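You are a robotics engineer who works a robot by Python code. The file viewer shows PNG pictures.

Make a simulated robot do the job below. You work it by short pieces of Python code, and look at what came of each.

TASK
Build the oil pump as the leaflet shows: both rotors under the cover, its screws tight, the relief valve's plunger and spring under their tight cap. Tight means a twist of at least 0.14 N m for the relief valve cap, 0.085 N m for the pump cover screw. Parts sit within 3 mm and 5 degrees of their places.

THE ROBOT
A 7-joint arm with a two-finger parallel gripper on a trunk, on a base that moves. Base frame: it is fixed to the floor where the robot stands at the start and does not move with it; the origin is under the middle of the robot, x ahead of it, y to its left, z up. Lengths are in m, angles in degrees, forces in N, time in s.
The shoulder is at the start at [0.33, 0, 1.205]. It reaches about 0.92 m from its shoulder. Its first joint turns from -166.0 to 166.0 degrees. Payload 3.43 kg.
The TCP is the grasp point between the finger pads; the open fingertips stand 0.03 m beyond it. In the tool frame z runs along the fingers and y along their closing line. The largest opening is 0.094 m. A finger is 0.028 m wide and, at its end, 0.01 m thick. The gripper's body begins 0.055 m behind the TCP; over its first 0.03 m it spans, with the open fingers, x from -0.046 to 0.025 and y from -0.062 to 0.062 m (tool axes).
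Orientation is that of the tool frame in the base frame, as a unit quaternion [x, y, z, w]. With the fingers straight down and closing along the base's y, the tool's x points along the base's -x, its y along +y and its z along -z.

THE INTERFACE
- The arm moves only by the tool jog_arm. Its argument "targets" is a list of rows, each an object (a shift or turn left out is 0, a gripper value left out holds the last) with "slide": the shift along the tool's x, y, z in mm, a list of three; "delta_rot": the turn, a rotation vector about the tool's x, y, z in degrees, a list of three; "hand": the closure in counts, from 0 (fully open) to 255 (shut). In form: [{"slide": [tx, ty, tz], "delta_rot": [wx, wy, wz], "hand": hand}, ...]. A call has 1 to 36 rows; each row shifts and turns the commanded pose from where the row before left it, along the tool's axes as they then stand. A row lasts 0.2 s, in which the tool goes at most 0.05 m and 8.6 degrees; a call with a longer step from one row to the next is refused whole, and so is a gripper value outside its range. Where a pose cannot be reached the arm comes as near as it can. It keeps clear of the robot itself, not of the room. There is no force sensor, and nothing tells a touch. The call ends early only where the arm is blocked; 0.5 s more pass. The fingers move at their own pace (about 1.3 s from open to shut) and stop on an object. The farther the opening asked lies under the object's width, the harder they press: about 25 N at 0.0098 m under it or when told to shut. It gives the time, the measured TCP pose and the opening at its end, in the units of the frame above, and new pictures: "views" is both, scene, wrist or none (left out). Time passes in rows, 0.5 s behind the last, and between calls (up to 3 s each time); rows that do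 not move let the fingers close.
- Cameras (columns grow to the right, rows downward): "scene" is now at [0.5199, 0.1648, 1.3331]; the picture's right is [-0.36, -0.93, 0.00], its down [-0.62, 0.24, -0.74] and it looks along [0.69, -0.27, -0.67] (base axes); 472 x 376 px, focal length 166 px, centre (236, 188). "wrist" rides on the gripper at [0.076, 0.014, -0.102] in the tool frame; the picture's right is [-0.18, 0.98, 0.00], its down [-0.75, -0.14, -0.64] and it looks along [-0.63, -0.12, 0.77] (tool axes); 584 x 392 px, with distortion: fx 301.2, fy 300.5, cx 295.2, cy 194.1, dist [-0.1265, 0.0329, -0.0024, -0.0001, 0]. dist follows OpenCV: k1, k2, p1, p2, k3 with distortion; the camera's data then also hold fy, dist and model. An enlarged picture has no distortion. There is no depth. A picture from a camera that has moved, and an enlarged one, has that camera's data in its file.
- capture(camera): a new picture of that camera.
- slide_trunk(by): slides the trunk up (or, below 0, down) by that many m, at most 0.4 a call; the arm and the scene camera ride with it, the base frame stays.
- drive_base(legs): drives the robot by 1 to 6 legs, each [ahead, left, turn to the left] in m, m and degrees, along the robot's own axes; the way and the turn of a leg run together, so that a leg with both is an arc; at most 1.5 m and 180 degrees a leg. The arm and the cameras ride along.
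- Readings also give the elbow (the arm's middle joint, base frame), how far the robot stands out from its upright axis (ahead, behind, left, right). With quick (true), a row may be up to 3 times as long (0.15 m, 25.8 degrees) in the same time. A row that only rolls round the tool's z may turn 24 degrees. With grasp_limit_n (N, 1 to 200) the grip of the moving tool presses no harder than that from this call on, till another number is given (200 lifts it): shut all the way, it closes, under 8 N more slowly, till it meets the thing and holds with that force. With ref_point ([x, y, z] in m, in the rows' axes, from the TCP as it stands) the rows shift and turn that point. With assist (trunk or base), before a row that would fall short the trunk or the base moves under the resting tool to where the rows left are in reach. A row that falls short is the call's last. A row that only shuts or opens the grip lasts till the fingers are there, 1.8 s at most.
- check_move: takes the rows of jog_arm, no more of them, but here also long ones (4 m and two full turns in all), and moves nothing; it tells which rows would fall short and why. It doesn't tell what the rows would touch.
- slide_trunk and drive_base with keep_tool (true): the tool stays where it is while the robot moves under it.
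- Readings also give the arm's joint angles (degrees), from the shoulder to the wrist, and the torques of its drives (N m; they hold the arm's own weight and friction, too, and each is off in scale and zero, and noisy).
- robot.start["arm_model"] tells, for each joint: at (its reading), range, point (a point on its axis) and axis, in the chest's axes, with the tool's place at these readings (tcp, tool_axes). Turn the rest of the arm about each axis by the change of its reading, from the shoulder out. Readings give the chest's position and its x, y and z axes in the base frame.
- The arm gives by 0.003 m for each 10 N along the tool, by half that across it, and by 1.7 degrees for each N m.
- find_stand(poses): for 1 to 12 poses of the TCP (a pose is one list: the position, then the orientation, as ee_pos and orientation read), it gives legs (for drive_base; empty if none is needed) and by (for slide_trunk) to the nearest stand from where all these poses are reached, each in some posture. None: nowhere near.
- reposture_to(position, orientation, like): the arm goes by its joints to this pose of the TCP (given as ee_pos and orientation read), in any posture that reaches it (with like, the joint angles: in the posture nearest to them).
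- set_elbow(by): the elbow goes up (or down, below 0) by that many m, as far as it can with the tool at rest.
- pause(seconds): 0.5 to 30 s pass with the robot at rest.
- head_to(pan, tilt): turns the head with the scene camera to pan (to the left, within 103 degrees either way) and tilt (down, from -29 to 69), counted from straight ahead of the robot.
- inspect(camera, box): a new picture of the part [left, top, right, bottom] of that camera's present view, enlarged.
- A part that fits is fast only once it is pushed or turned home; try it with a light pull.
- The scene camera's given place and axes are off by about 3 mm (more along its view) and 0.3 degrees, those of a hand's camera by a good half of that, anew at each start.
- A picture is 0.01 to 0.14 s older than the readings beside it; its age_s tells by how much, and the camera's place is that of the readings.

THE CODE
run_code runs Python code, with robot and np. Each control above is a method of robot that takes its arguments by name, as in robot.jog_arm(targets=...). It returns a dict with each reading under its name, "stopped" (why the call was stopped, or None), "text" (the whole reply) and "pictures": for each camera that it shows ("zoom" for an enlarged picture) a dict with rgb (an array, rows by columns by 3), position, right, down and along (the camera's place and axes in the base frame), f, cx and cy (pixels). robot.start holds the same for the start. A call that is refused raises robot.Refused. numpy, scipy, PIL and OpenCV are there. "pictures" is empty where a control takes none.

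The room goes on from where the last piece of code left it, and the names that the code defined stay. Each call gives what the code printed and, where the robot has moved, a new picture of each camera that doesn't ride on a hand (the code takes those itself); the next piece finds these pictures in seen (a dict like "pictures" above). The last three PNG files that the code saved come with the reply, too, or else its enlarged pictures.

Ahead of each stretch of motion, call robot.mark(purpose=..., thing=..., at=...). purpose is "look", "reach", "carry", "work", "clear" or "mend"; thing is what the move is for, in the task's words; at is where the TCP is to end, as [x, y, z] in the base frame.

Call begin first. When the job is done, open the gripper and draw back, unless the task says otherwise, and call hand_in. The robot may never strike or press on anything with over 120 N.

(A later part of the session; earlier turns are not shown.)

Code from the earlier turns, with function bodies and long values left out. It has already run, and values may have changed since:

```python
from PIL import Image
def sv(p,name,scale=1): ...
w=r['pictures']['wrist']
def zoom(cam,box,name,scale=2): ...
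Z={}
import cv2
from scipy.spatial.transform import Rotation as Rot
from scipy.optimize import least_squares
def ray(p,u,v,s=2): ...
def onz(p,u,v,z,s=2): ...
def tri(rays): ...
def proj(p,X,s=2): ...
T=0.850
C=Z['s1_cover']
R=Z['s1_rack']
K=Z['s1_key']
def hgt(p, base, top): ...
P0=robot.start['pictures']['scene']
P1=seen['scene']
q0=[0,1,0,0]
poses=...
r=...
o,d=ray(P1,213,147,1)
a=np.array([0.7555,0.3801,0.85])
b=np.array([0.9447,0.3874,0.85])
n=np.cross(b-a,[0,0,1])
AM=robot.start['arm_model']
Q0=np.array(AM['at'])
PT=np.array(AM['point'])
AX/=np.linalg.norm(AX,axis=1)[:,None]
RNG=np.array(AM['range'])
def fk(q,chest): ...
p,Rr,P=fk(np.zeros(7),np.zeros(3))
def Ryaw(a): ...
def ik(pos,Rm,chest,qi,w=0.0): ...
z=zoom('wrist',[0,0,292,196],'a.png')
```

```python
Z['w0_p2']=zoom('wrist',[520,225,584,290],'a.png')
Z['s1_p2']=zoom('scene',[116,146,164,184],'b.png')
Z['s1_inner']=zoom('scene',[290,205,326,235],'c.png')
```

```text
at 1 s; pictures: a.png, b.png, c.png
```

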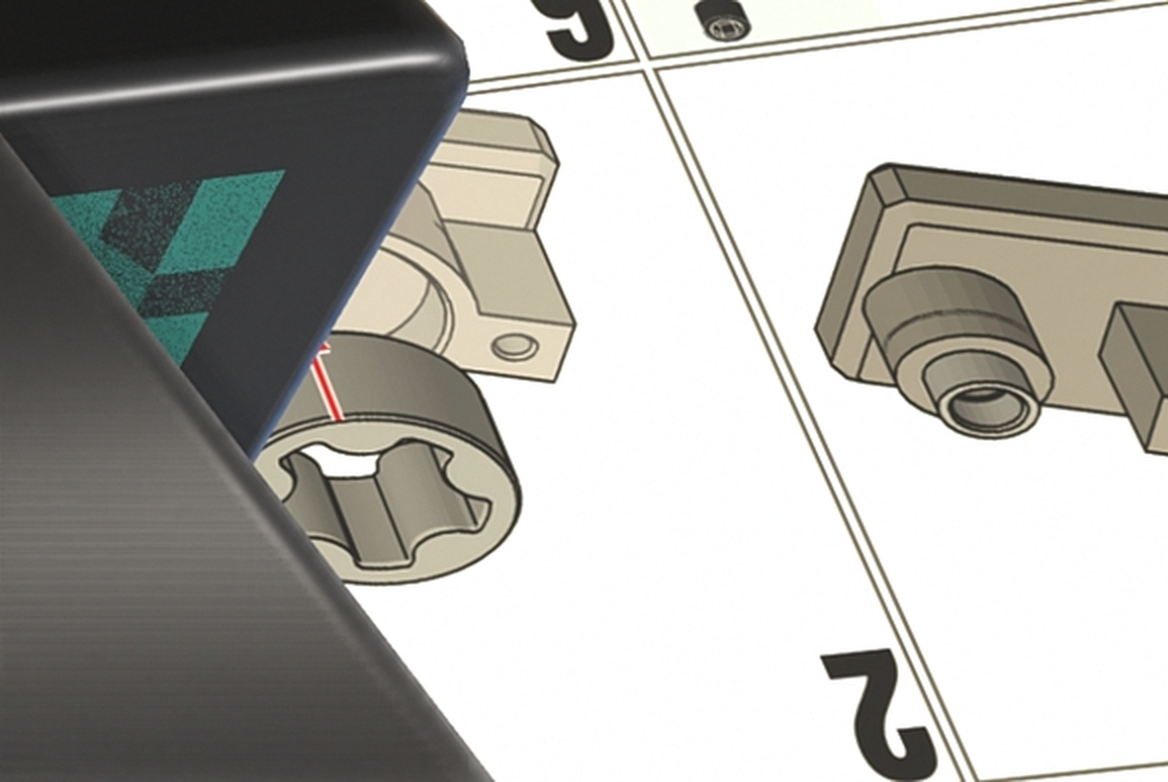

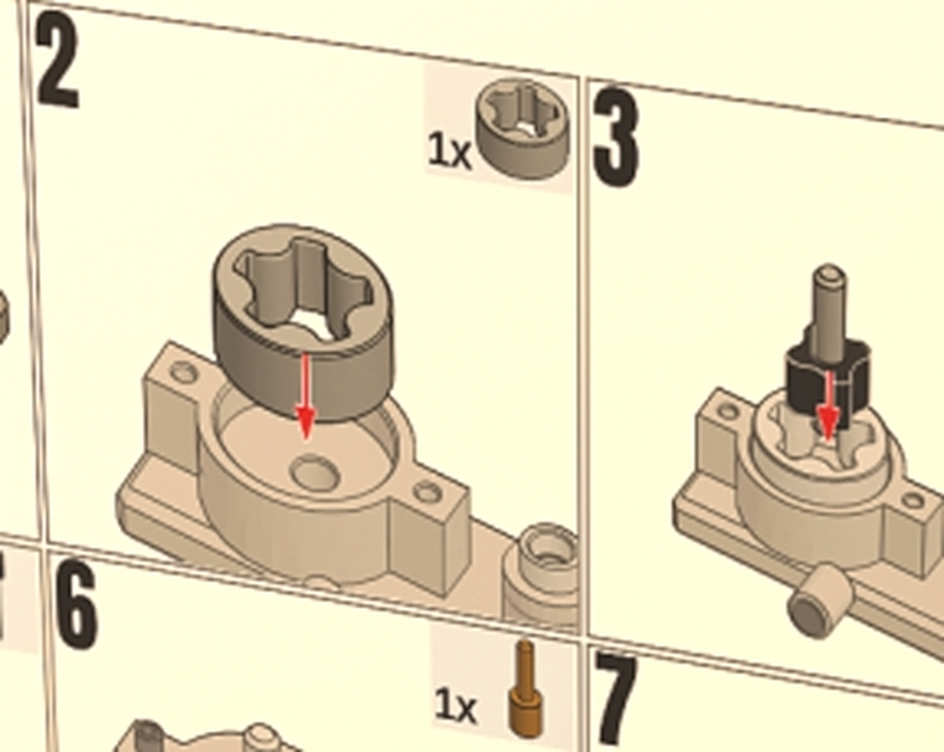

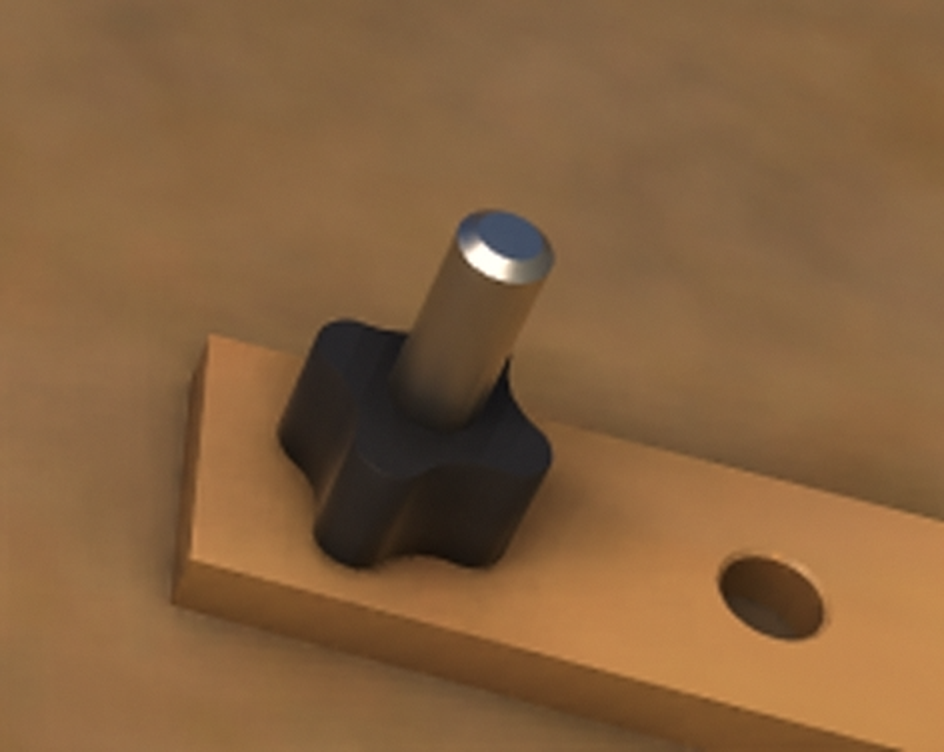

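```python
Z['w0_fl']=zoom('wrist',[120,125,260,265],'a.png')
Z['w0_fr']=zoom('wrist',[360,90,510,240],'b.png')
p0=np.array(robot.start['ee_pos']);R0=Rot.from_quat(robot.start['orientation']).as_matrix()
print(robot.start['ee_pos'],robot.start['orientation'],robot.start['grip_width'])
Wl=Z['w0_fl']
print(R0.T@(Wl['position']-p0),R0.T@Wl['right'],R0.T@Wl['down'],R0.T@Wl['along'])
for sy in (-1,1):
    X=np.array([[sx*0.014,sy*0.047,zz] for sx in (-1,1) for zz in (0.03,0.0)])@R0.T+p0
    print(proj(Z['w0_fl' if sy<0 else 'w0_fr'],X))
```

```text
[0.5516, 0.3546, 1.1754] [0.0, 1.0, 0.0, 0.0] 0.0939
[ 0.0769  0.0151 -0.1037] [-0.1834  0.983   0.0011] [-0.7542 -0.14   -0.6415] [-0.6304 -0.1185  0.7671]
[[744.0656 302.3832]
 [676.2402 502.6985]
 [639.3011  67.1024]
 [542.9662 252.5732]]
[[315.215  339.5059]
 [392.6778 515.3453]
 [318.5103  91.2728]
 [408.4765 244.5095]]
at 1 s; pictures: a.png, b.png
```

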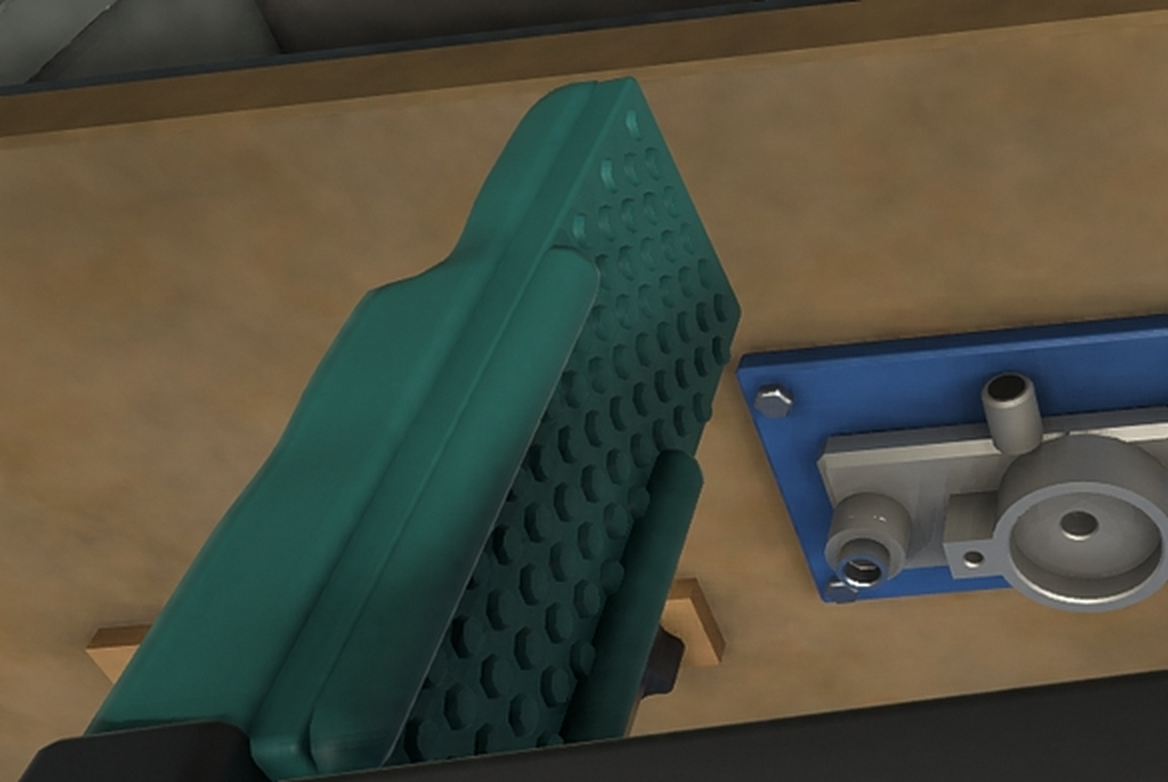

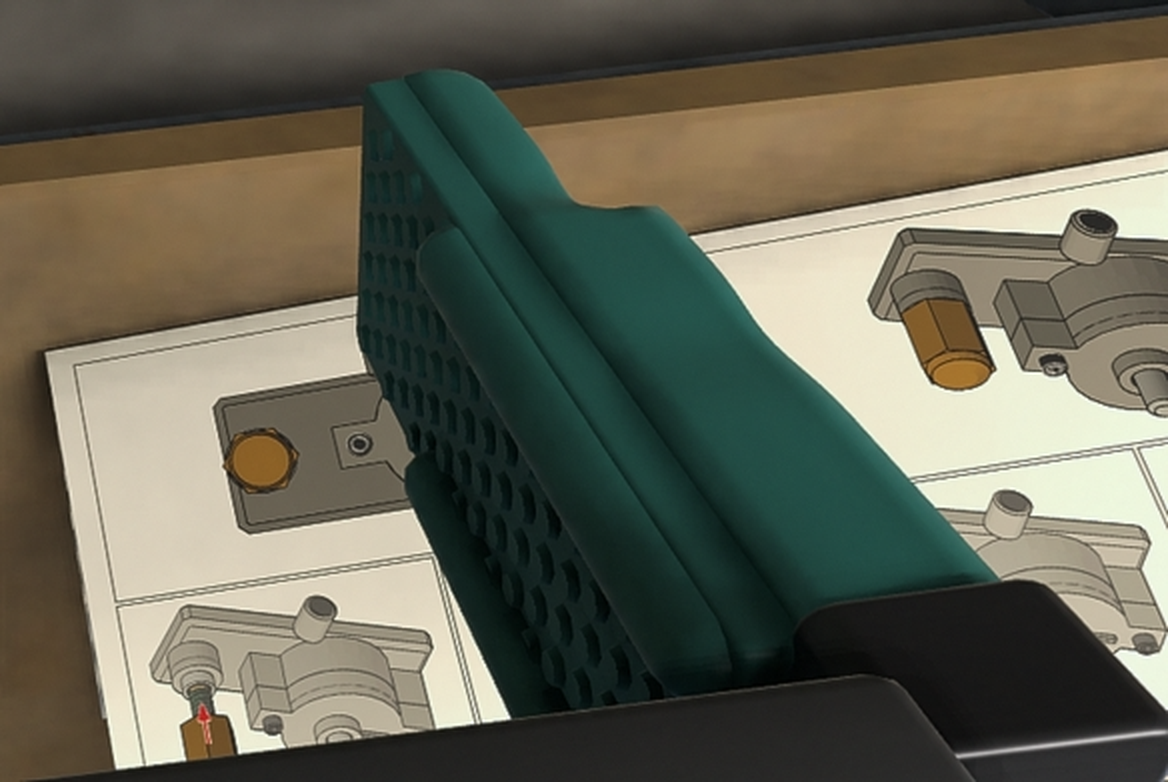

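```python
def totool(X,p,R): return (np.asarray(X)-p)@R
for key,qs in (('w0_fl',[(634,77),(741,308)]),('w0_fr',[(368,85),(357,340)])):
    for q in qs: print(key,1000*totool(onz(Z[key],*q,p0[2]-0.03),p0,R0))
# helper: rectified top view on a plane
def ortho(p,c,z,half=0.04,n=800):
    g=(np.arange(n)+.5)/n*2-1
    yy,xx=np.meshgrid(c[1]-g*half,c[0]-g*half)   # up = +x, left = +y
    uv=proj(p,np.stack([xx.ravel(),yy.ravel(),np.full(n*n,z)],1),1)-0.5
    return cv2.remap(p['rgb'],uv[:,0].reshape(n,n).astype('f4'),uv[:,1].reshape(n,n).astype('f4'),cv2.INTER_CUBIC)
def circ(c,r,z=None,a0=0,a1=360,n=90):
    a=np.radians(np.linspace(a0,a1,n)); return np.stack([c[0]+r*np.cos(a),c[1]+r*np.sin(a),np.full(n,c[2] if z is None else z)],1)
def overlay(p,curves,name,s=2,crop=None,cols=None):
    im=np.array(Image.fromarray(p['rgb']).resize((int(p['rgb'].shape[1]*s),int(p['rgb'].shape[0]*s)),Image.LANCZOS))
    cols=cols or [(255,0,0),(0,255,0),(0,255,255),(255,0,255),(255,255,0)]
    for i,cu in enumerate(curves):
        for u,v in proj(p,cu,s):
            if abs(u)<1e4 and abs(v)<1e4: cv2.circle(im,(int((u-.5)*16),int((v-.5)*16)),14,cols[i%len(cols)],-1,cv2.LINE_AA,4)
    if crop: im=im[crop[1]:crop[3],crop[0]:crop[2]]
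    Image.fromarray(im).save(name)
Wo=Z['w0_outer'];So=Z['s1_outer']
top=[(20,394),(100,400),(180,427),(260,472),(325,530),(354,585),(330,625),(260,640),(170,624),(80,576),(20,530)]
bot=[(80,330),(160,310),(240,321),(320,353),(400,408),(445,465),(452,505)]
topS=[(765,196),(722,225),(720,275),(760,360),(830,445),(920,513),(830,210),(920,256)]
botS=[(628,250),(632,320),(690,410),(770,490),(860,548),(930,573)]
def res(x,pp,top,bot,T=0.85):
    return [np.hypot(*(onz(pp,*q,x[3])[:2]-x[:2]))-x[2] for q in top]+[np.hypot(*(onz(pp,*q,T)[:2]-x[:2]))-x[2] for q in bot]
for pp,a,b in ((Wo,top,bot),(So,topS,botS)):
    s=least_squares(res,[0.72,-0.257,0.025,0.872],args=(pp,a,b));print(s.x,np.std(s.fun))
xo=least_squares(res,[0.72,-0.257,0.025,0.872],args=(Wo,top,bot)).x
Image.fromarray(np.hstack([ortho(Wo,xo,xo[3],n=560),ortho(So,xo,xo[3],n=560)])).save('a.png')
# leaflet rotor: affine rectification by the top ellipse
el=cv2.fitEllipse(np.array([(285,225),(240,236),(215,270),(228,310),(270,343),(325,355),(372,338),(392,305),(375,265),(335,236)],'f4'));print(el)
(cx_,cy_),(A_,B_),an=el;Rm=np.array([[np.cos(np.radians(an)),np.sin(np.radians(an))],[-np.sin(np.radians(an)),np.cos(np.radians(an))]])
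Mx=np.diag([2/A_,2/B_])@Rm
def ang(v): u=Mx@np.array(v,float); return -np.degrees(np.arctan2(u[1],u[0])),np.hypot(*u)
a0=ang([428-184,492-372])[0]
for q in [(311,239),(237,260),(252,316),(352,337),(371,287)]:
    a,rr=ang([q[0]-cx_,q[1]-cy_]);print((a-a0)%360,(a-a0)%72,rr)
```

```text
w0_fl [ 13.1193 -47.8981  30.    ]
w0_fl [-14.6302 -47.5757  30.    ]
w0_fr [13.7811 51.5946 30.    ]
w0_fr [-14.8676  51.3956  30.    ]
[ 0.7231 -0.2574  0.0249  0.8712] 0.0006892492675566195
[ 0.7187 -0.2559  0.0256  0.8692] 0.00041001681043279165
((303.06097412109375, 289.70953369140625), (123.34481811523438, 180.07826232910156), 107.15272521972656)
108.74514459582693 36.74514459582693 0.827689924477731
182.81811980095966 38.818119800959664 0.8113245486612278
248.0955393197213 32.09553931972128 0.795097073110514
336.5841679388301 48.58416793883007 0.8386219297839644
40.32682393171777 40.32682393171777 0.8010605921687869
at 1 s; pictures: a.png
```

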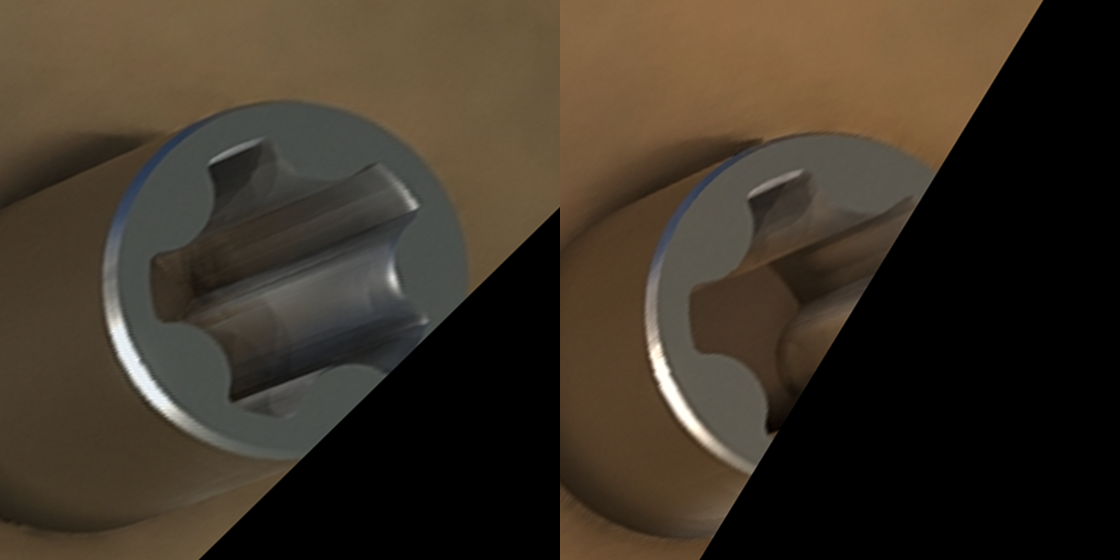

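```python
def ik_e(pos,Rm,chest,qi,ez):
    def f(q):
        p,Rr,P=fk(q,chest)
        return np.r_[(p-pos)*1000,Rot.from_matrix(Rr@Rm.T).as_rotvec()*200,(P[3,2]-ez)*20,1e-4*(q-qi)]
    s=least_squares(f,np.clip(qi,RNG[:,0]+.01,RNG[:,1]-.01),bounds=(RNG[:,0],RNG[:,1]))
    return s.x,np.linalg.norm(s.fun[:6])
ch0=np.array([0.3303,0.0008,1.2043]);ch1=ch0+[0.2,0,0]
for seed in ([70,90,-90,90,90,-90,0],[70,90,-90,90,-90,90,0]):
  print('seed',seed)
  for nm,pos,ch in [('outer hover',[0.722,-0.257,0.97],ch0),('outer',[0.722,-0.257,0.893],ch0),('body',[0.855,0.27,0.93],ch0),('inner',[0.907,0.078,0.93],ch0),('cover',[1.125,0.295,0.885],ch1),('body',[0.855,0.27,0.94],ch1),('screw',[0.893,-0.118,0.905],ch1),('key',[1.024,-0.1,1.09],ch1),('screwing',[0.858,0.309,1.08],ch1),('spring',[1.151,-0.183,0.888],ch1),('valve',[0.851,0.1925,0.94],ch1)]:
    q,e=ik_e(np.array(pos),Ryaw(0),ch,np.array(seed,float),1.17)
    p,_,P=fk(q,ch);print(nm,np.round(q),round(e,2),'elbow',P[3])
r=robot.check_move(targets=[{"slide":[-170,-610,200]}]);print(r['text']);print(r.keys())
```

```text
seed [70, 90, -90, 90, 90, -90, 0]
outer hover [ 86.  85. -91. 121.  85. -91.  35.] 0.0 elbow [ 0.395  -0.3649  1.17  ]
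outer [  84.   86. -105.  119.   79.  -79.   36.] 0.0 elbow [ 0.4026 -0.3635  1.17  ]
body [ 11.  85. -96.  91.  85. -84.  80.] 0.0 elbow [ 0.6998 -0.0355  1.17  ]
inner [ 32.  85. -96.  93.  85. -84.  62.] 0.0 elbow [ 0.6635 -0.1631  1.17  ]
cover [  -2.   86. -104.   63.   93.  -76.   65.] 0.0 elbow [0.8985 0.0481 1.17  ]
body [ 17.  86. -98. 130.  81. -87. 114.] 0.0 elbow [ 0.8945 -0.0712  1.17  ]
screw [  77.   86. -107.  136.   75.  -81.   61.] 0.0 elbow [ 0.6474 -0.3516  1.17  ]
key [  56.   83.  -69.  112.   91. -112.   54.] 0.0 elbow [ 0.7638 -0.288   1.17  ]
screwing [   8.   83.  -71.  124.   95. -110.  116.] 0.0 elbow [ 0.9013 -0.0128  1.17  ]
spring [  45.   86. -103.   70.   91.  -76.   26.] 0.0 elbow [ 0.819  -0.2328  1.17  ]
valve [  30.   86. -100.  139.   80.  -87.  110.] 0.0 elbow [ 0.8694 -0.1504  1.17  ]
seed [70, 90, -90, 90, -90, 90, 0]
outer hover [  84.   85.  -89.   97.  -95.   91. -166.] 0.0 elbow [ 0.4089 -0.3622  1.17  ]
outer [  82.   86. -103.   95.  -95.   78. -166.] 0.0 elbow [ 0.4167 -0.3604  1.17  ]
body [   9.   85.  -94.   66.  -93.   84. -123.] 0.0 elbow [ 0.701  -0.0201  1.17  ]
inner [  30.   85.  -94.   68.  -93.   84. -141.] 0.0 elbow [ 0.6699 -0.1493  1.17  ]
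cover [  -6.   87. -114.   35.  -72.   74. -141.] 0.0 elbow [0.8947 0.0716 1.17  ]
body [ 15.  85. -95. 107. -96.  86. -87.] 0.0 elbow [ 0.8971 -0.0567  1.17  ]
screw [  75.   86. -102.  114.  -99.   80. -140.] 0.0 elbow [ 0.662  -0.3464  1.17  ]
key [  54.   82.  -66.   88.  -99.  113. -150.] 0.0 elbow [ 0.7754 -0.2781  1.17  ]
screwing [  5.  83. -70. 100. -94. 111. -87.] 0.0 elbow [0.9015 0.0024 1.17  ]
spring [  44.   84. -100.   49.  -90.   77. -172.] 13.82 elbow [ 0.8208 -0.2287  1.1594]
valve [ 27.  85. -96. 116. -97.  86. -91.] 0.0 elbow [ 0.8755 -0.136   1.17  ]
would fall short: row 1 (row 1: the arm would meet the robot's body; short by 0.483 m and 0.0 degrees; another posture of the arm reaches the last pose; with assist the robot looks for a place from which the rows are in reach)
dict_keys(['stopped', 'text', 'would fall short', 'pictures'])
at 1 s; pictures: scene
```

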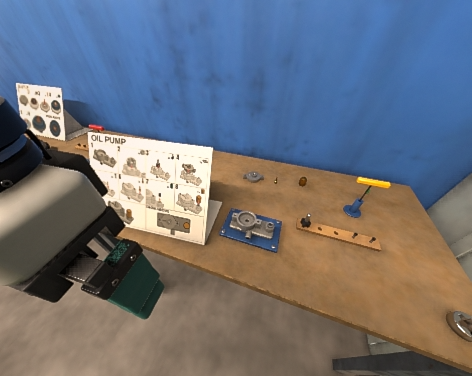

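```python
from scipy.interpolate import CubicSpline, PchipInterpolator
ST={'p':p0.copy(),'R':R0.copy(),'h':0,'last':robot.start}
LOG=[]
def cnt(wd): return int(np.clip(round(255*(1-wd/0.094)),0,255))
def yaw_of(Rm): return np.degrees(np.arctan2(-Rm[1,0],-Rm[0,0]))
def plan(wps,v=0.2,wv=35,hand=None,hspan=(0,0.7),nmin=2,ease=True,Rend=None):
    """wps: list of (x,y,z,yaw); smooth path from the commanded pose"""
    y0=yaw_of(ST['R']);y0+=360*np.round((ST.get('yaw',y0)-y0)/360)
    P=np.array([list(ST['p'])+[y0]]+[list(x) for x in wps],float)
    d=np.maximum(np.linalg.norm(np.diff(P[:,:3],axis=0),axis=1)/v,np.abs(np.diff(P[:,3]))/wv)+1e-4
    t=np.r_[0,np.cumsum(d)];f=PchipInterpolator(t,P)
    tilt0=Rot.from_matrix(ST['R']@Ryaw(y0).T).as_rotvec()
    tilt1=np.zeros(3) if Rend is None else np.array(Rend)
    n=max(nmin,int(np.ceil(t[-1]/0.2*(1.25 if ease else 1))))
    while True:
        u=np.arange(1,n+1)/n
        if ease:
            a=0.2;s=np.where(u<a,u*u/(2*a),np.where(u>1-a,1-a-(1-u)**2/(2*a),u-a/2))/(1-a)
        else: s=u
        Qs=f(s*t[-1]);rows=[];p=ST['p'].copy();Rm=ST['R'].copy();ok=True
        for k,qq in enumerate(Qs):
            Rn=Rot.from_rotvec(tilt0*(1-s[k])+tilt1*s[k]).as_matrix()@Ryaw(qq[3])
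            sl=Rm.T@(qq[:3]-p)*1000;dr=np.degrees(Rot.from_matrix(Rm.T@Rn).as_rotvec())
            if np.linalg.norm(sl)>49 or np.linalg.norm(dr)>8.5: ok=False
            row={'slide':[float(x) for x in sl],'delta_rot':[float(x) for x in dr]}
            if hand is not None and u[k]>=hspan[0]: row['hand']=int(hand)
            rows.append(row);p=qq[:3].copy();Rm=Rn
        if ok: break
        n+=1
    return rows,p,Rm,Qs[-1][3]
def rep(r):
    ST['last']=r;pm=np.array(r['ee_pos']);Rm=Rot.from_quat(r['orientation']).as_matrix()
    ST['pm']=pm;ST['Rm']=Rm
    LOG.append(dict(cmd=ST['p'].copy(),Rc=ST['R'].copy(),pm=pm,Rm=Rm,q=r['joint angles'],tau=r['joint torques'],g=r['grip_width'],t=r['clock']))
    print('t',r['clock'],'stop',r['stopped'],'pos',pm,'err mm',np.round((pm-ST['p'])*1000,2),'rot err',np.round(np.degrees(Rot.from_matrix(Rm@ST['R'].T).as_rotvec()),2),'yaw',round(yaw_of(Rm),2),'grip',r['grip_width'])
    print('  q',r['joint angles'],'tau',r['joint torques'],'elbow',r['elbow'],'chest',r['chest position'])
def go(wps,limit=None,pre=(),post=(),**kw):
    rows,p,Rm,yw=plan(wps,**kw);rows=list(pre)+rows+list(post)
    for i in range(0,len(rows),36):
        a={} if limit is None else {'grasp_limit_n':limit}
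        r=robot.jog_arm(targets=rows[i:i+36],**a)
        if r['stopped']: print(r['text']);break
    ST['p']=p;ST['R']=Rm;ST['yaw']=yw
    rep(r);return r
def chk(wps,**kw):
    rows,_,_,_=plan(wps,**kw);print(len(rows),robot.check_move(targets=rows[:36])['text'])
robot.mark(purpose="look", thing="outer rotor and pump body", at=[0.5516,0.3546,1.1754])
r=robot.head_to(pan=-14,tilt=48)
Z['s2_outer']=zoom('scene',[315,180,393,242],'a.png')
Z['s2_body']=zoom('scene',[150,185,228,247],'b.png')
chk([(0.66,0.27,1.03,0),(0.70,0.05,0.99,0),(0.722,-0.257,0.955,0)])
chk([(0.62,0.30,1.03,0),(0.68,0.05,0.97,0),(0.722,-0.257,0.955,0)])
```

```text
24 every row is in reach
24 every row is in reach
at 3 s; pictures: scene, a.png, b.png
```

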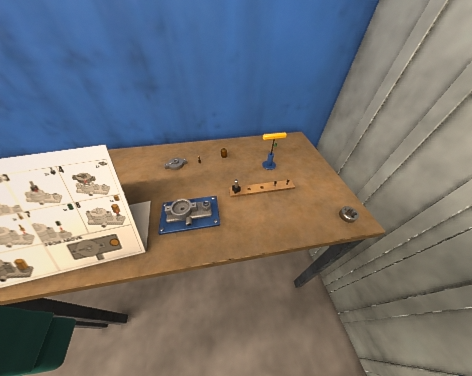

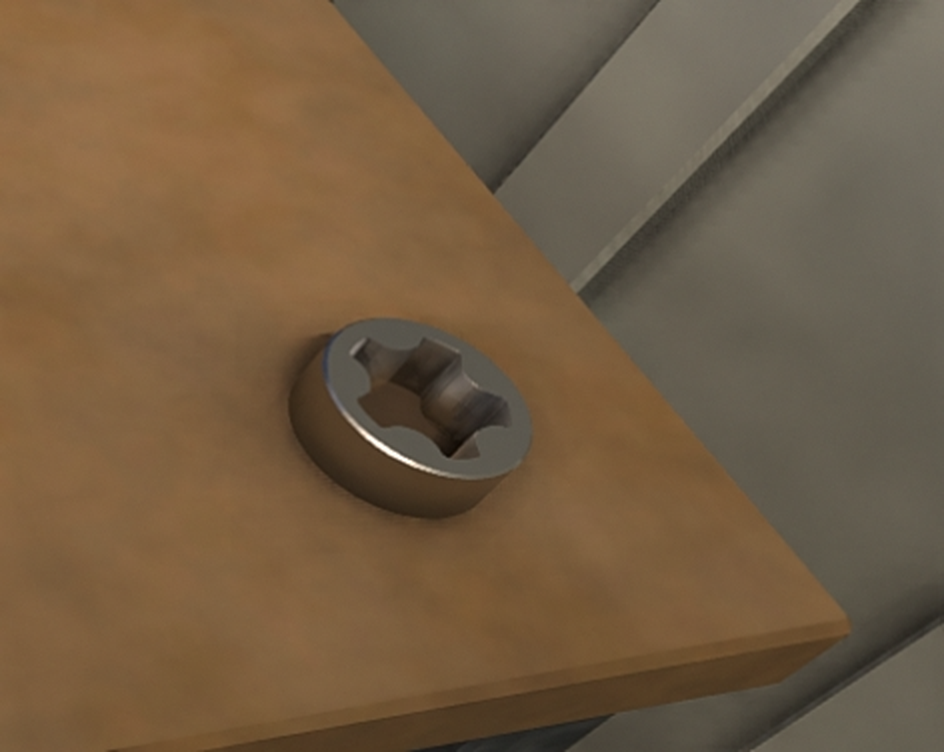

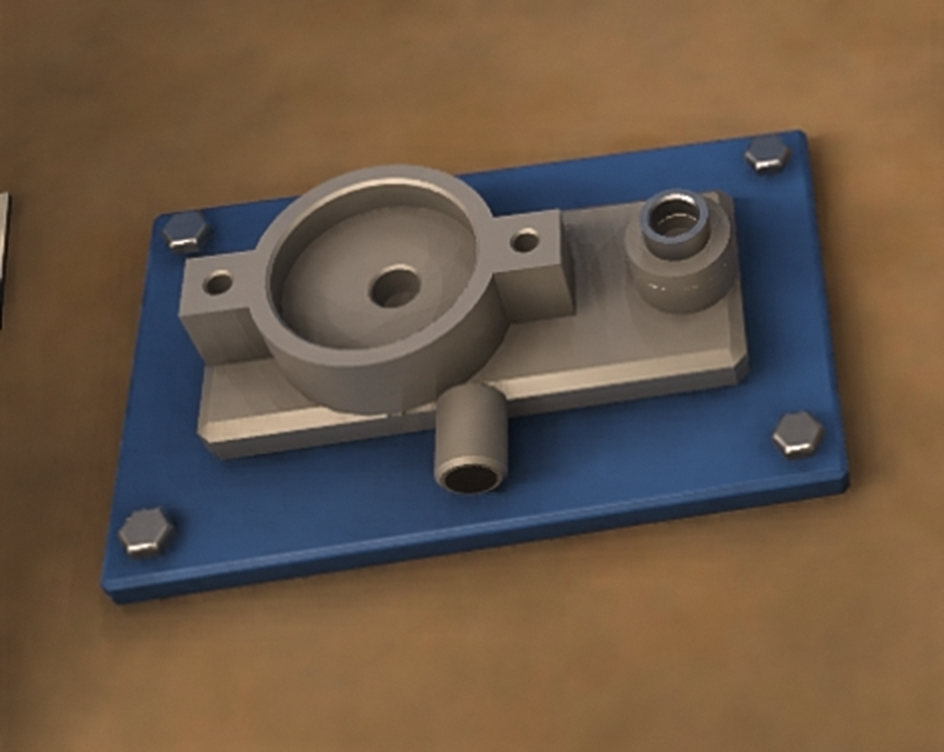

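```python
def zq(cam,box): return robot.inspect(camera=cam,box=box)['pictures']['zoom']
for k,b in {'s2_inner':[200,155,278,217],'s2_screws':[235,150,313,212],'s2_key':[235,118,313,180],'s2_cover':[158,128,236,190]}.items(): Z[k]=zq('scene',b)
robot.mark(purpose="reach", thing="outer rotor", at=[0.722,-0.257,0.945])
r=go([(0.66,0.27,1.03,0),(0.70,0.05,0.99,0),(0.722,-0.257,0.945,0)],hand=cnt(0.074),hspan=(0.4,1))
def zat(cam,X,name=None,scale=2,mag=6):
    p=robot.capture(camera=cam)['pictures'][cam];H,W_=p['rgb'].shape[:2]
    u,v=proj(p,X,1)[0];hw=W_/mag/2;hh=H/mag/2
    u=np.clip(u,hw,W_-hw);v=np.clip(v,hh,H-hh)
    z=zq(cam,[int(round(u-hw)),int(round(v-hh)),int(round(u+hw)),int(round(v+hh))])
    z['pm']=ST['pm'].copy();z['Rm']=ST['Rm'].copy();z['grip']=ST['last']['grip_width']
    if name: sv(z,name,scale)
    return z
def full(cam,name=None,scale=2):
    p=robot.capture(camera=cam)['pictures'][cam];p['pm']=ST['pm'].copy();p['Rm']=ST['Rm'].copy();p['grip']=ST['last']['grip_width']
    if name: sv(p,name,scale)
    return p
Z['w1']=full('wrist','a.png')
Z['w1_outer']=zat('wrist',[0.722,-0.257,0.865],'b.png',mag=4)
print(totool(Z['w1']['position'],ST['pm'],ST['Rm']),[ST['Rm'].T@Z['w1'][k] for k in ('right','down','along')])
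```

```text
clock: 4.6
ee_pos: [0.6356, 0.3071, 1.0675]
orientation: [0.0, 1.0, 0.0, -0.001]
grip_width: 0.0939
joint angles: [-97.9, 92.0, 80.7, 104.1, -94.3, -98.6, -6.6]
joint torques: [-0.92, 18.7, -10.14, -0.33, -1.31, 0.16, 0.08]
elbow: [0.3174, 0.3705, 1.2216]
joints allow a turn about the tool's z of: [170.0, -170.0]
trunk travel left (down, up): [-0.397, 0.213]
robot x, y, heading: [-0.0018, -0.0004, -0.2]
stands out: [0.681, 0.45, 0.45, 0.29]
chest position: [0.3306, 0.0008, 1.2012]
chest axes: [[1.0, -0.0003, -0.0002], [0.0003, 1.0, -0.0001], [0.0002, 0.0001, 1.0]]
head pan, tilt: [-14.0, 47.9]
stopped in row 8: the arm was blocked (arm near the robot's body); the commanded pose is now the measured one
t 4.6 stop stopped in row 8: the arm was blocked (arm near the robot's body); the commanded pose is now the measured one pos [0.6356 0.3071 1.0675] err mm [-86.4 564.1 122.5] rot err [0.   0.11 0.  ] yaw -0.0 grip 0.0939
  q [-97.9, 92.0, 80.7, 104.1, -94.3, -98.6, -6.6] tau [-0.92, 18.7, -10.14, -0.33, -1.31, 0.16, 0.08] elbow [0.3174, 0.3705, 1.2216] chest [0.3306, 0.0008, 1.2012]
[ 0.0772  0.0143 -0.101 ] [array([-0.1849,  0.9827,  0.0004]), array([-0.7533, -0.1414, -0.6422]), array([-0.6311, -0.1191,  0.7664])]
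at 5 s; pictures: scene, a.png, b.png
```

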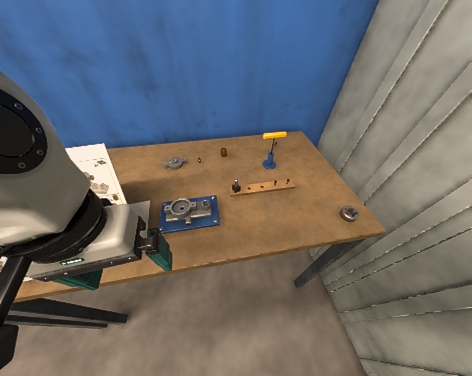

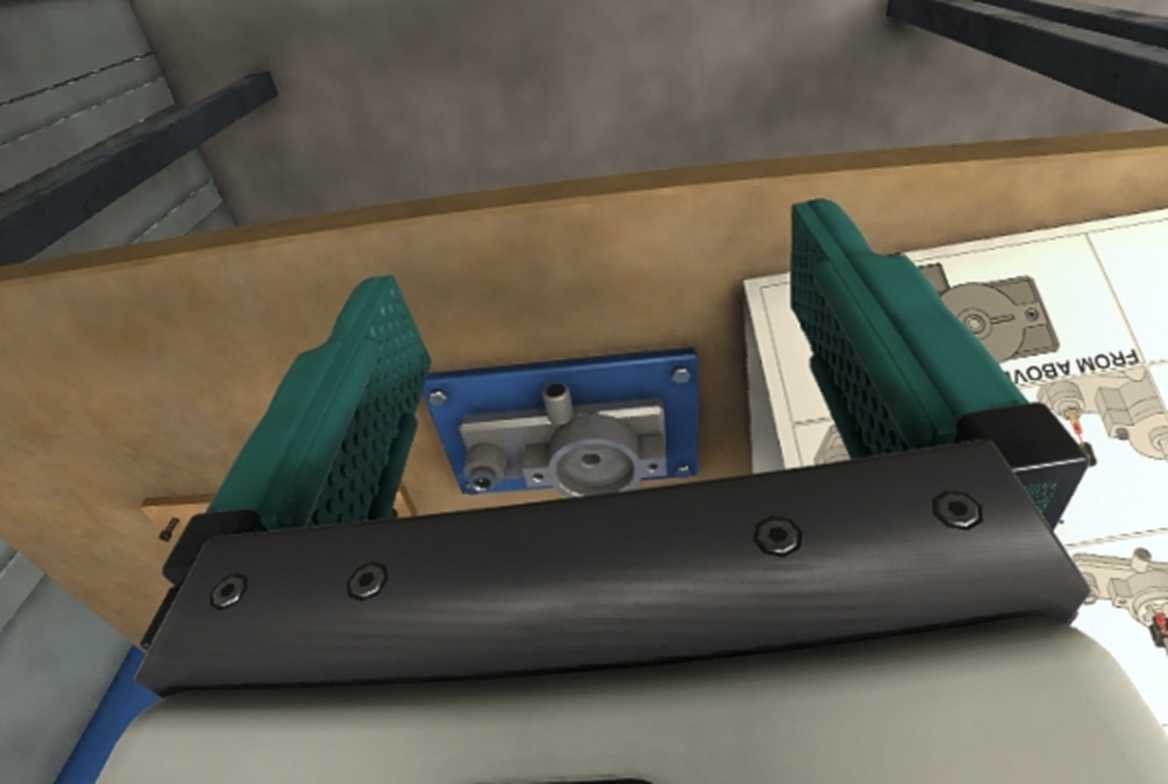

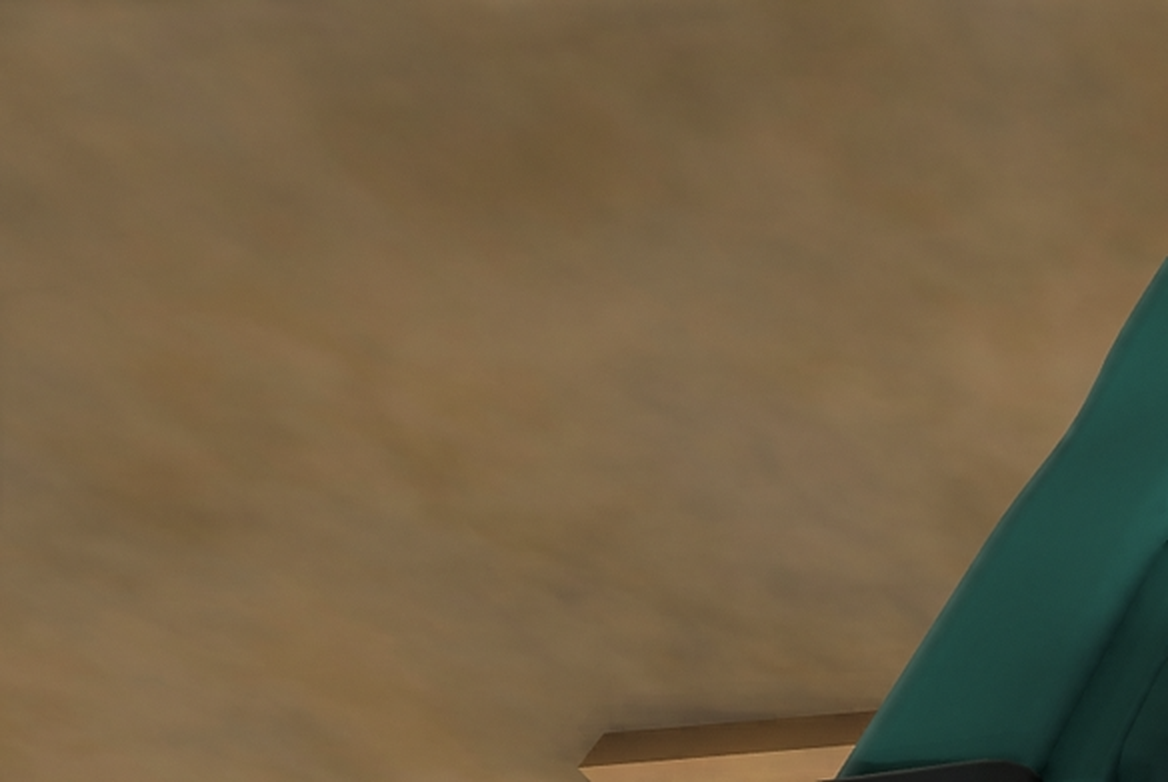

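```python
ST['p']=ST['pm'].copy();ST['R']=ST['Rm'].copy();ST['yaw']=yaw_of(ST['R'])
def go(wps,limit=None,pre=(),post=(),**kw):
    rows,p,Rm,yw=plan(wps,**kw);rows=list(pre)+rows+list(post)
    for i in range(0,len(rows),36):
        a={} if limit is None else {'grasp_limit_n':limit}
        r=robot.jog_arm(targets=rows[i:i+36],**a)
        if r['stopped']:
            print(r['text']);p=np.array(r['ee_pos']);Rm=Rot.from_quat(r['orientation']).as_matrix()
            y=yaw_of(Rm);yw=y+360*np.round((yw-y)/360);break
    ST['p']=p;ST['R']=Rm;ST['yaw']=yw
    rep(r);return r
Z['w1_body']=zat('wrist',[0.855,0.25,0.885],'a.png',mag=4.5)
l=ST['last'];print('fk',fk(np.array(l['joint angles']),np.array(l['chest position']))[0],l['ee_pos'])
for i in range(3):
    p=full('wrist');print(p['position'],p['along'],p['right'])
print(Z['w1_body']['position'],Z['w1_body']['along'])
print(seen['scene']['position'],seen['scene']['along'],Z['s2_body']['position'],Z['s2_body']['along'])
chk([(0.70,0.29,0.99,0),(0.72,0.20,0.96,0),(0.722,-0.257,0.945,0)])
```

```text
fk [0.6355 0.308  1.0669] [0.6356, 0.3071, 1.0675]
[0.5586 0.3214 1.1687] [ 0.6296 -0.1191 -0.7677] [ 0.1849  0.9827 -0.0008]
[0.5586 0.3214 1.1687] [ 0.6296 -0.1191 -0.7677] [ 0.1849  0.9827 -0.0008]
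[0.5586 0.3214 1.1687] [ 0.6296 -0.1191 -0.7677] [ 0.1849  0.9827 -0.0008]
[0.5586 0.3214 1.1687] [ 0.6296 -0.1191 -0.7677]
[0.519  0.1759 1.3211] [ 0.6498 -0.1619 -0.7426] [0.5186 0.1761 1.3247] [ 0.65   -0.1616 -0.7425]
21 every row is in reach
at 5 s; pictures: scene, a.png
```

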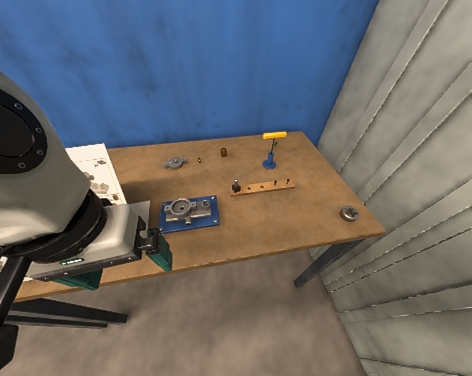

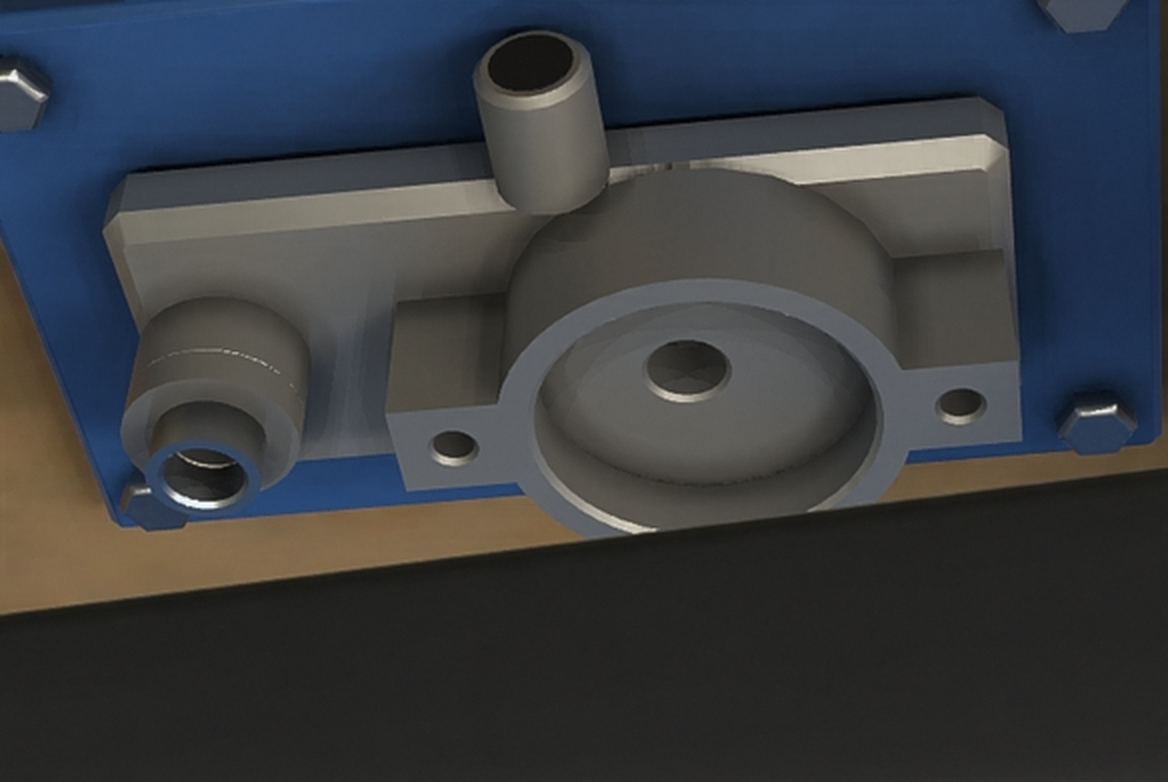

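```python
LF=np.array([np.array([0.7555,0.380,0.85])*(1-a)+np.array([0.905,0.385,1.111])*a+np.array([0.03*b,0.4*b,0]) for a in np.linspace(0,1,30) for b in np.linspace(0,1,30)])
def clear(q,ch):
    p,Rm,P=fk(q,ch)
    ax5=P[4]-P[3]
    # forearm end = wrist point shifted along joint 6's axis
    Rr=np.eye(3)
    for i in range(5): Rr=Rr@Rot.from_rotvec(AX[i]*np.radians(q[i]-Q0[i])).as_matrix()
    fe=P[5]-0.0645*(Rr@AX[5])
    seg=np.array([P[3]*(1-a)+fe*a for a in np.linspace(0,1,20)]+[fe*(1-a)+P[5]*a for a in np.linspace(0,1,5)])
    return np.min(np.linalg.norm(seg[:,None]-LF[None],axis=2)),fe
for ch in (np.array([0.61,0.04,1.40]),np.array([0.58,0.03,1.33])):
  print('chest',ch)
  for nm,pos in [('outer',[0.722,-0.257,0.893]),('body',[0.855,0.27,0.93]),('cover',[1.125,0.295,0.885]),('Lscrew',[0.858,0.309,0.953]),('screwing',[0.858,0.309,1.08]),('spring',[1.151,-0.183,0.888])]:
    for ez in (1.3,1.2,1.1):
        q,e=ik_e(np.array(pos),Ryaw(0),ch,np.array([-70,70,70,100,-80,-80,0.]),ez)
        c,fe=clear(q,ch);print(nm,np.round(q),round(e,1),'elbow',fk(q,ch)[2][3].round(2),'clear',round(c,3))
```

```text
chest [0.61 0.04 1.4 ]
outer [  20.   78.  132.  106.  -63.  -55. -138.] 0.0 elbow [ 0.94 -0.11  1.3 ] clear 0.529
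outer [   3.   60.  118.  107.  -52.  -76. -123.] 0.0 elbow [ 0.92 -0.01  1.2 ] clear 0.407
outer [ -14.   38.  108.  109.  -36.  -95. -102.] 0.0 elbow [0.83 0.06 1.1 ] clear 0.332
body [-97.  78. 124. 107. -65. -63. -21.] 0.0 elbow [0.6 0.4 1.3] clear 0.066
body [-109.   59.  111.  109.  -54.  -82.   -8.] 0.0 elbow [0.54 0.35 1.2 ] clear 0.07
body [-122.   37.  100.  111.  -37. -101.   12.] 0.0 elbow [0.52 0.24 1.1 ] clear 0.084
cover [ -48.   79.  141.   46. -122.  -47.    9.] 0.0 elbow [0.87 0.29 1.3 ] clear 0.136
cover [-57.  56.  80.  46. -59. -74.   9.] 0.0 elbow [0.81 0.28 1.2 ] clear 0.091
cover [-22.  34. -21.  60.  11. -93.  40.] 0.0 elbow [0.82 0.14 1.11] clear 0.143
Lscrew [-101.   77.  119.  105.  -69.  -67.  -11.] 0.0 elbow [0.57 0.4  1.3 ] clear 0.059
Lscrew [-111.   59.  105.  106.  -56.  -86.   -0.] 0.0 elbow [0.53 0.34 1.2 ] clear 0.067
Lscrew [-119.   36.   90.  109.  -38. -105.   18.] 0.0 elbow [0.54 0.25 1.1 ] clear 0.083
screwing [-107.   75.   98.  116.  -73.  -89.  -10.] 0.0 elbow [0.54 0.39 1.3 ] clear 0.178
screwing [-110.   57.   85.  117.  -61. -108.   -1.] 0.0 elbow [0.54 0.35 1.2 ] clear 0.18
screwing [-109.   50.   79.  117.  -56. -115.    4.] 0.0 elbow [0.55 0.32 1.16] clear 0.181
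spring [   3.   79.  143.   43. -127.  -47.  -37.] 0.0 elbow [ 0.97 -0.    1.3 ] clear 0.434
spring [ -6.  56.  75.  43. -56. -75. -38.] 0.0 elbow [0.92 0.03 1.2 ] clear 0.363
spring [ 27.  36. -22.  57.  13. -91.  -9.] 0.0 elbow [ 0.84 -0.06  1.12] clear 0.449
chest [0.58 0.03 1.33]
outer [  16.   89.  130.  114.  -70.  -54. -136.] 0.0 elbow [ 0.93 -0.1   1.3 ] clear 0.519
outer [   2.   72.  116.  114.  -62.  -75. -125.] 0.0 elbow [ 0.93 -0.02  1.2 ] clear 0.413
outer [  -9.   53.  106.  116.  -51.  -94. -111.] 0.0 elbow [0.87 0.04 1.1 ] clear 0.347
body [-92.  88. 121. 110. -77. -61. -22.] 0.0 elbow [0.6 0.4 1.3] clear 0.066
body [-101.   71.  107.  110.  -66.  -81.  -14.] 0.0 elbow [0.55 0.38 1.2 ] clear 0.067
body [-107.   52.   94.  112.  -53. -100.   -3.] 0.0 elbow [0.53 0.32 1.1 ] clear 0.073
cover [ -45.   88.  147.   49. -134.  -49.   12.] 0.0 elbow [0.86 0.28 1.29] clear 0.13
cover [-54.  70.  97.  45. -80. -72.   6.] 0.0 elbow [0.81 0.29 1.2 ] clear 0.087
cover [-46.  47.  33.  53. -24. -94.  20.] 0.0 elbow [0.8  0.23 1.1 ] clear 0.105
Lscrew [-96.  88. 116. 106. -80. -66. -13.] 0.0 elbow [0.57 0.4  1.3 ] clear 0.059
Lscrew [-103.   71.  102.  107.  -68.  -85.   -7.] 0.0 elbow [0.54 0.38 1.2 ] clear 0.063
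Lscrew [-107.   51.   87.  108.  -53. -104.    4.] 0.0 elbow [0.53 0.32 1.1 ] clear 0.071
screwing [-102.   86.   94.  113.  -85.  -88.  -11.] 0.0 elbow [0.54 0.4  1.3 ] clear 0.178
screwing [-102.   68.   80.  113.  -73. -107.   -7.] 0.0 elbow [0.55 0.38 1.2 ] clear 0.179
screwing [-100.   61.   73.  114.  -68. -115.   -4.] 0.0 elbow [0.56 0.36 1.16] clear 0.178
spring [   2.   88.  147.   48. -135.  -50.  -34.] 0.0 elbow [ 0.95 -0.    1.29] clear 0.427
spring [ -7.  70.  95.  44. -79. -72. -40.] 0.0 elbow [0.93 0.04 1.2 ] clear 0.36
spring [  2.  47.  29.  52. -21. -95. -25.] 0.0 elbow [0.87 0.   1.1 ] clear 0.383
at 5 s; pictures: none, as the robot has not moved
```

```python
robot.mark(purpose="reach", thing="outer rotor", at=[0.722,-0.257,0.96])
r=robot.slide_trunk(by=0.19,keep_tool=True);rep(r);print(r['text'])
def simrep(qa,qb,ch):
    pa=fk(qa,ch)[0];pb=fk(qb,ch)[0];dev=[];zs=[];cl=[];tl=[];ey=[]
    for a in np.linspace(0,1,21):
        q=qa*(1-a)+qb*a;p,Rm,P=fk(q,ch);u=np.clip((p-pa)@(pb-pa)/((pb-pa)@(pb-pa)),0,1)
        dev.append(np.linalg.norm(p-pa-u*(pb-pa)));zs.append(p[2]);cl.append(min(clear(q,ch)[0],np.min(np.linalg.norm(LF-p,axis=1))));tl.append(np.degrees(np.arccos(-Rm[2,2])));ey.append(P[3,1])
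    return dict(dev=round(max(dev),3),zmin=round(min(zs),3),zmax=round(max(zs),3),leaf=round(min(cl),3),tilt=round(max(tl)),ey=round(min(ey),3))
qa=np.array(r['joint angles']);ch=np.array(r['chest position'])
tgt=np.array([0.722,-0.257,0.96])
for q3 in (40,20,0,-20,-40,-60,-80):
    def f(q):
        p,Rr,P=fk(q,ch);return np.r_[(p-tgt)*1000,Rot.from_matrix(Rr@Ryaw(0).T).as_rotvec()*200,q[2]-q3]
    s=least_squares(f,[33-q3,20,q3,90,0,-100,0],bounds=(RNG[:,0],RNG[:,1]));qb=s.x
    print(np.round(qb),round(s.cost,2),fk(qb,ch)[2][3].round(2),simrep(qa,qb,ch))
```

```text
t 7.9 stop None pos [0.6356 0.308  1.0667] err mm [ 0.   0.9 -0.8] rot err [ 0.   -0.11  0.  ] yaw -0.0 grip 0.0939
  q [-98.9, 77.7, 97.4, 102.2, -76.4, -85.5, -4.7] tau [-0.44, 17.97, -9.16, 1.78, -1.14, 0.31, 0.02] elbow [0.3109, 0.3617, 1.3072] chest [0.33, -0.0004, 1.3897]
clock: 7.9
ee_pos: [0.6356, 0.308, 1.0667]
orientation: [0.0, 1.0, 0.0, 0.0]
grip_width: 0.0939
joint angles: [-98.9, 77.7, 97.4, 102.2, -76.4, -85.5, -4.7]
joint torques: [-0.44, 17.97, -9.16, 1.78, -1.14, 0.31, 0.02]
elbow: [0.3109, 0.3617, 1.3072]
trunk travel left (down, up): [-0.587, 0.023]
robot x, y, heading: [-0.002, -0.0004, -0.2]
stands out: [0.681, 0.45, 0.45, 0.29]
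chest position: [0.33, -0.0004, 1.3897]
chest axes: [[1.0, 0.0, 0.0], [0.0, 1.0, -0.0001], [0.0, 0.0001, 1.0]]
head pan, tilt: [-14.0, 47.9]
code19:8: RuntimeWarning: invalid value encountered in arccos
  dev.append(np.linalg.norm(p-pa-u*(pb-pa)));zs.append(p[2]);cl.append(min(clear(q,ch)[0],np.min(np.linalg.norm(LF-p,axis=1))));tl.append(np.degrees(np.arccos(-Rm[2,2])));ey.append(P[3,1])
[  -4.   25.   40.   95.  -17. -113.  -40.] 0.0 [ 0.52 -0.01  1.07] {'dev': np.float64(0.168), 'zmin': np.float64(0.96), 'zmax': np.float64(1.074), 'leaf': np.float64(0.199), 'tilt': 13, 'ey': np.float64(-0.012)}
[   9.   20.   21.   97.   -8. -115.  -32.] 4.55 [ 0.49 -0.04  1.05] {'dev': np.float64(0.206), 'zmin': np.float64(0.958), 'zmax': np.float64(1.105), 'leaf': np.float64(0.197), 'tilt': 20, 'ey': np.float64(-0.039)}
[  25.   18.    1.   99.   -1. -115.  -26.] 20.46 [ 0.47 -0.06  1.05] {'dev': np.float64(0.25), 'zmin': np.float64(0.956), 'zmax': np.float64(1.148), 'leaf': np.float64(0.196), 'tilt': 27, 'ey': np.float64(-0.063)}
[  42.   18.  -20.  100.    6. -115.  -19.] 23.99 [ 0.45 -0.09  1.05] {'dev': np.float64(0.299), 'zmin': np.float64(0.956), 'zmax': np.float64(1.198), 'leaf': np.float64(0.196), 'tilt': 34, 'ey': np.float64(-0.088)}
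[  58.   20.  -41.  101.   14. -115.  -13.] 11.17 [ 0.43 -0.12  1.05] {'dev': np.float64(0.351), 'zmin': np.float64(0.957), 'zmax': np.float64(1.254), 'leaf': np.float64(0.197), 'tilt': 41, 'ey': np.float64(-0.119)}
[  72.   25.  -60.  103.   24. -114.   -4.] 0.0 [ 0.41 -0.15  1.06] {'dev': np.float64(0.409), 'zmin': np.float64(0.96), 'zmax': np.float64(1.316), 'leaf': np.float64(0.196), 'tilt': 49, 'ey': np.float64(-0.158)}
[  83.   35.  -80.  106.   37. -108.    8.] 0.0 [ 0.39 -0.21  1.09] {'dev': np.float64(0.498), 'zmin': np.float64(0.96), 'zmax': np.float64(1.412), 'leaf': np.float64(0.193), 'tilt': 62, 'ey': np.float64(-0.216)}
at 8 s; pictures: scene
```

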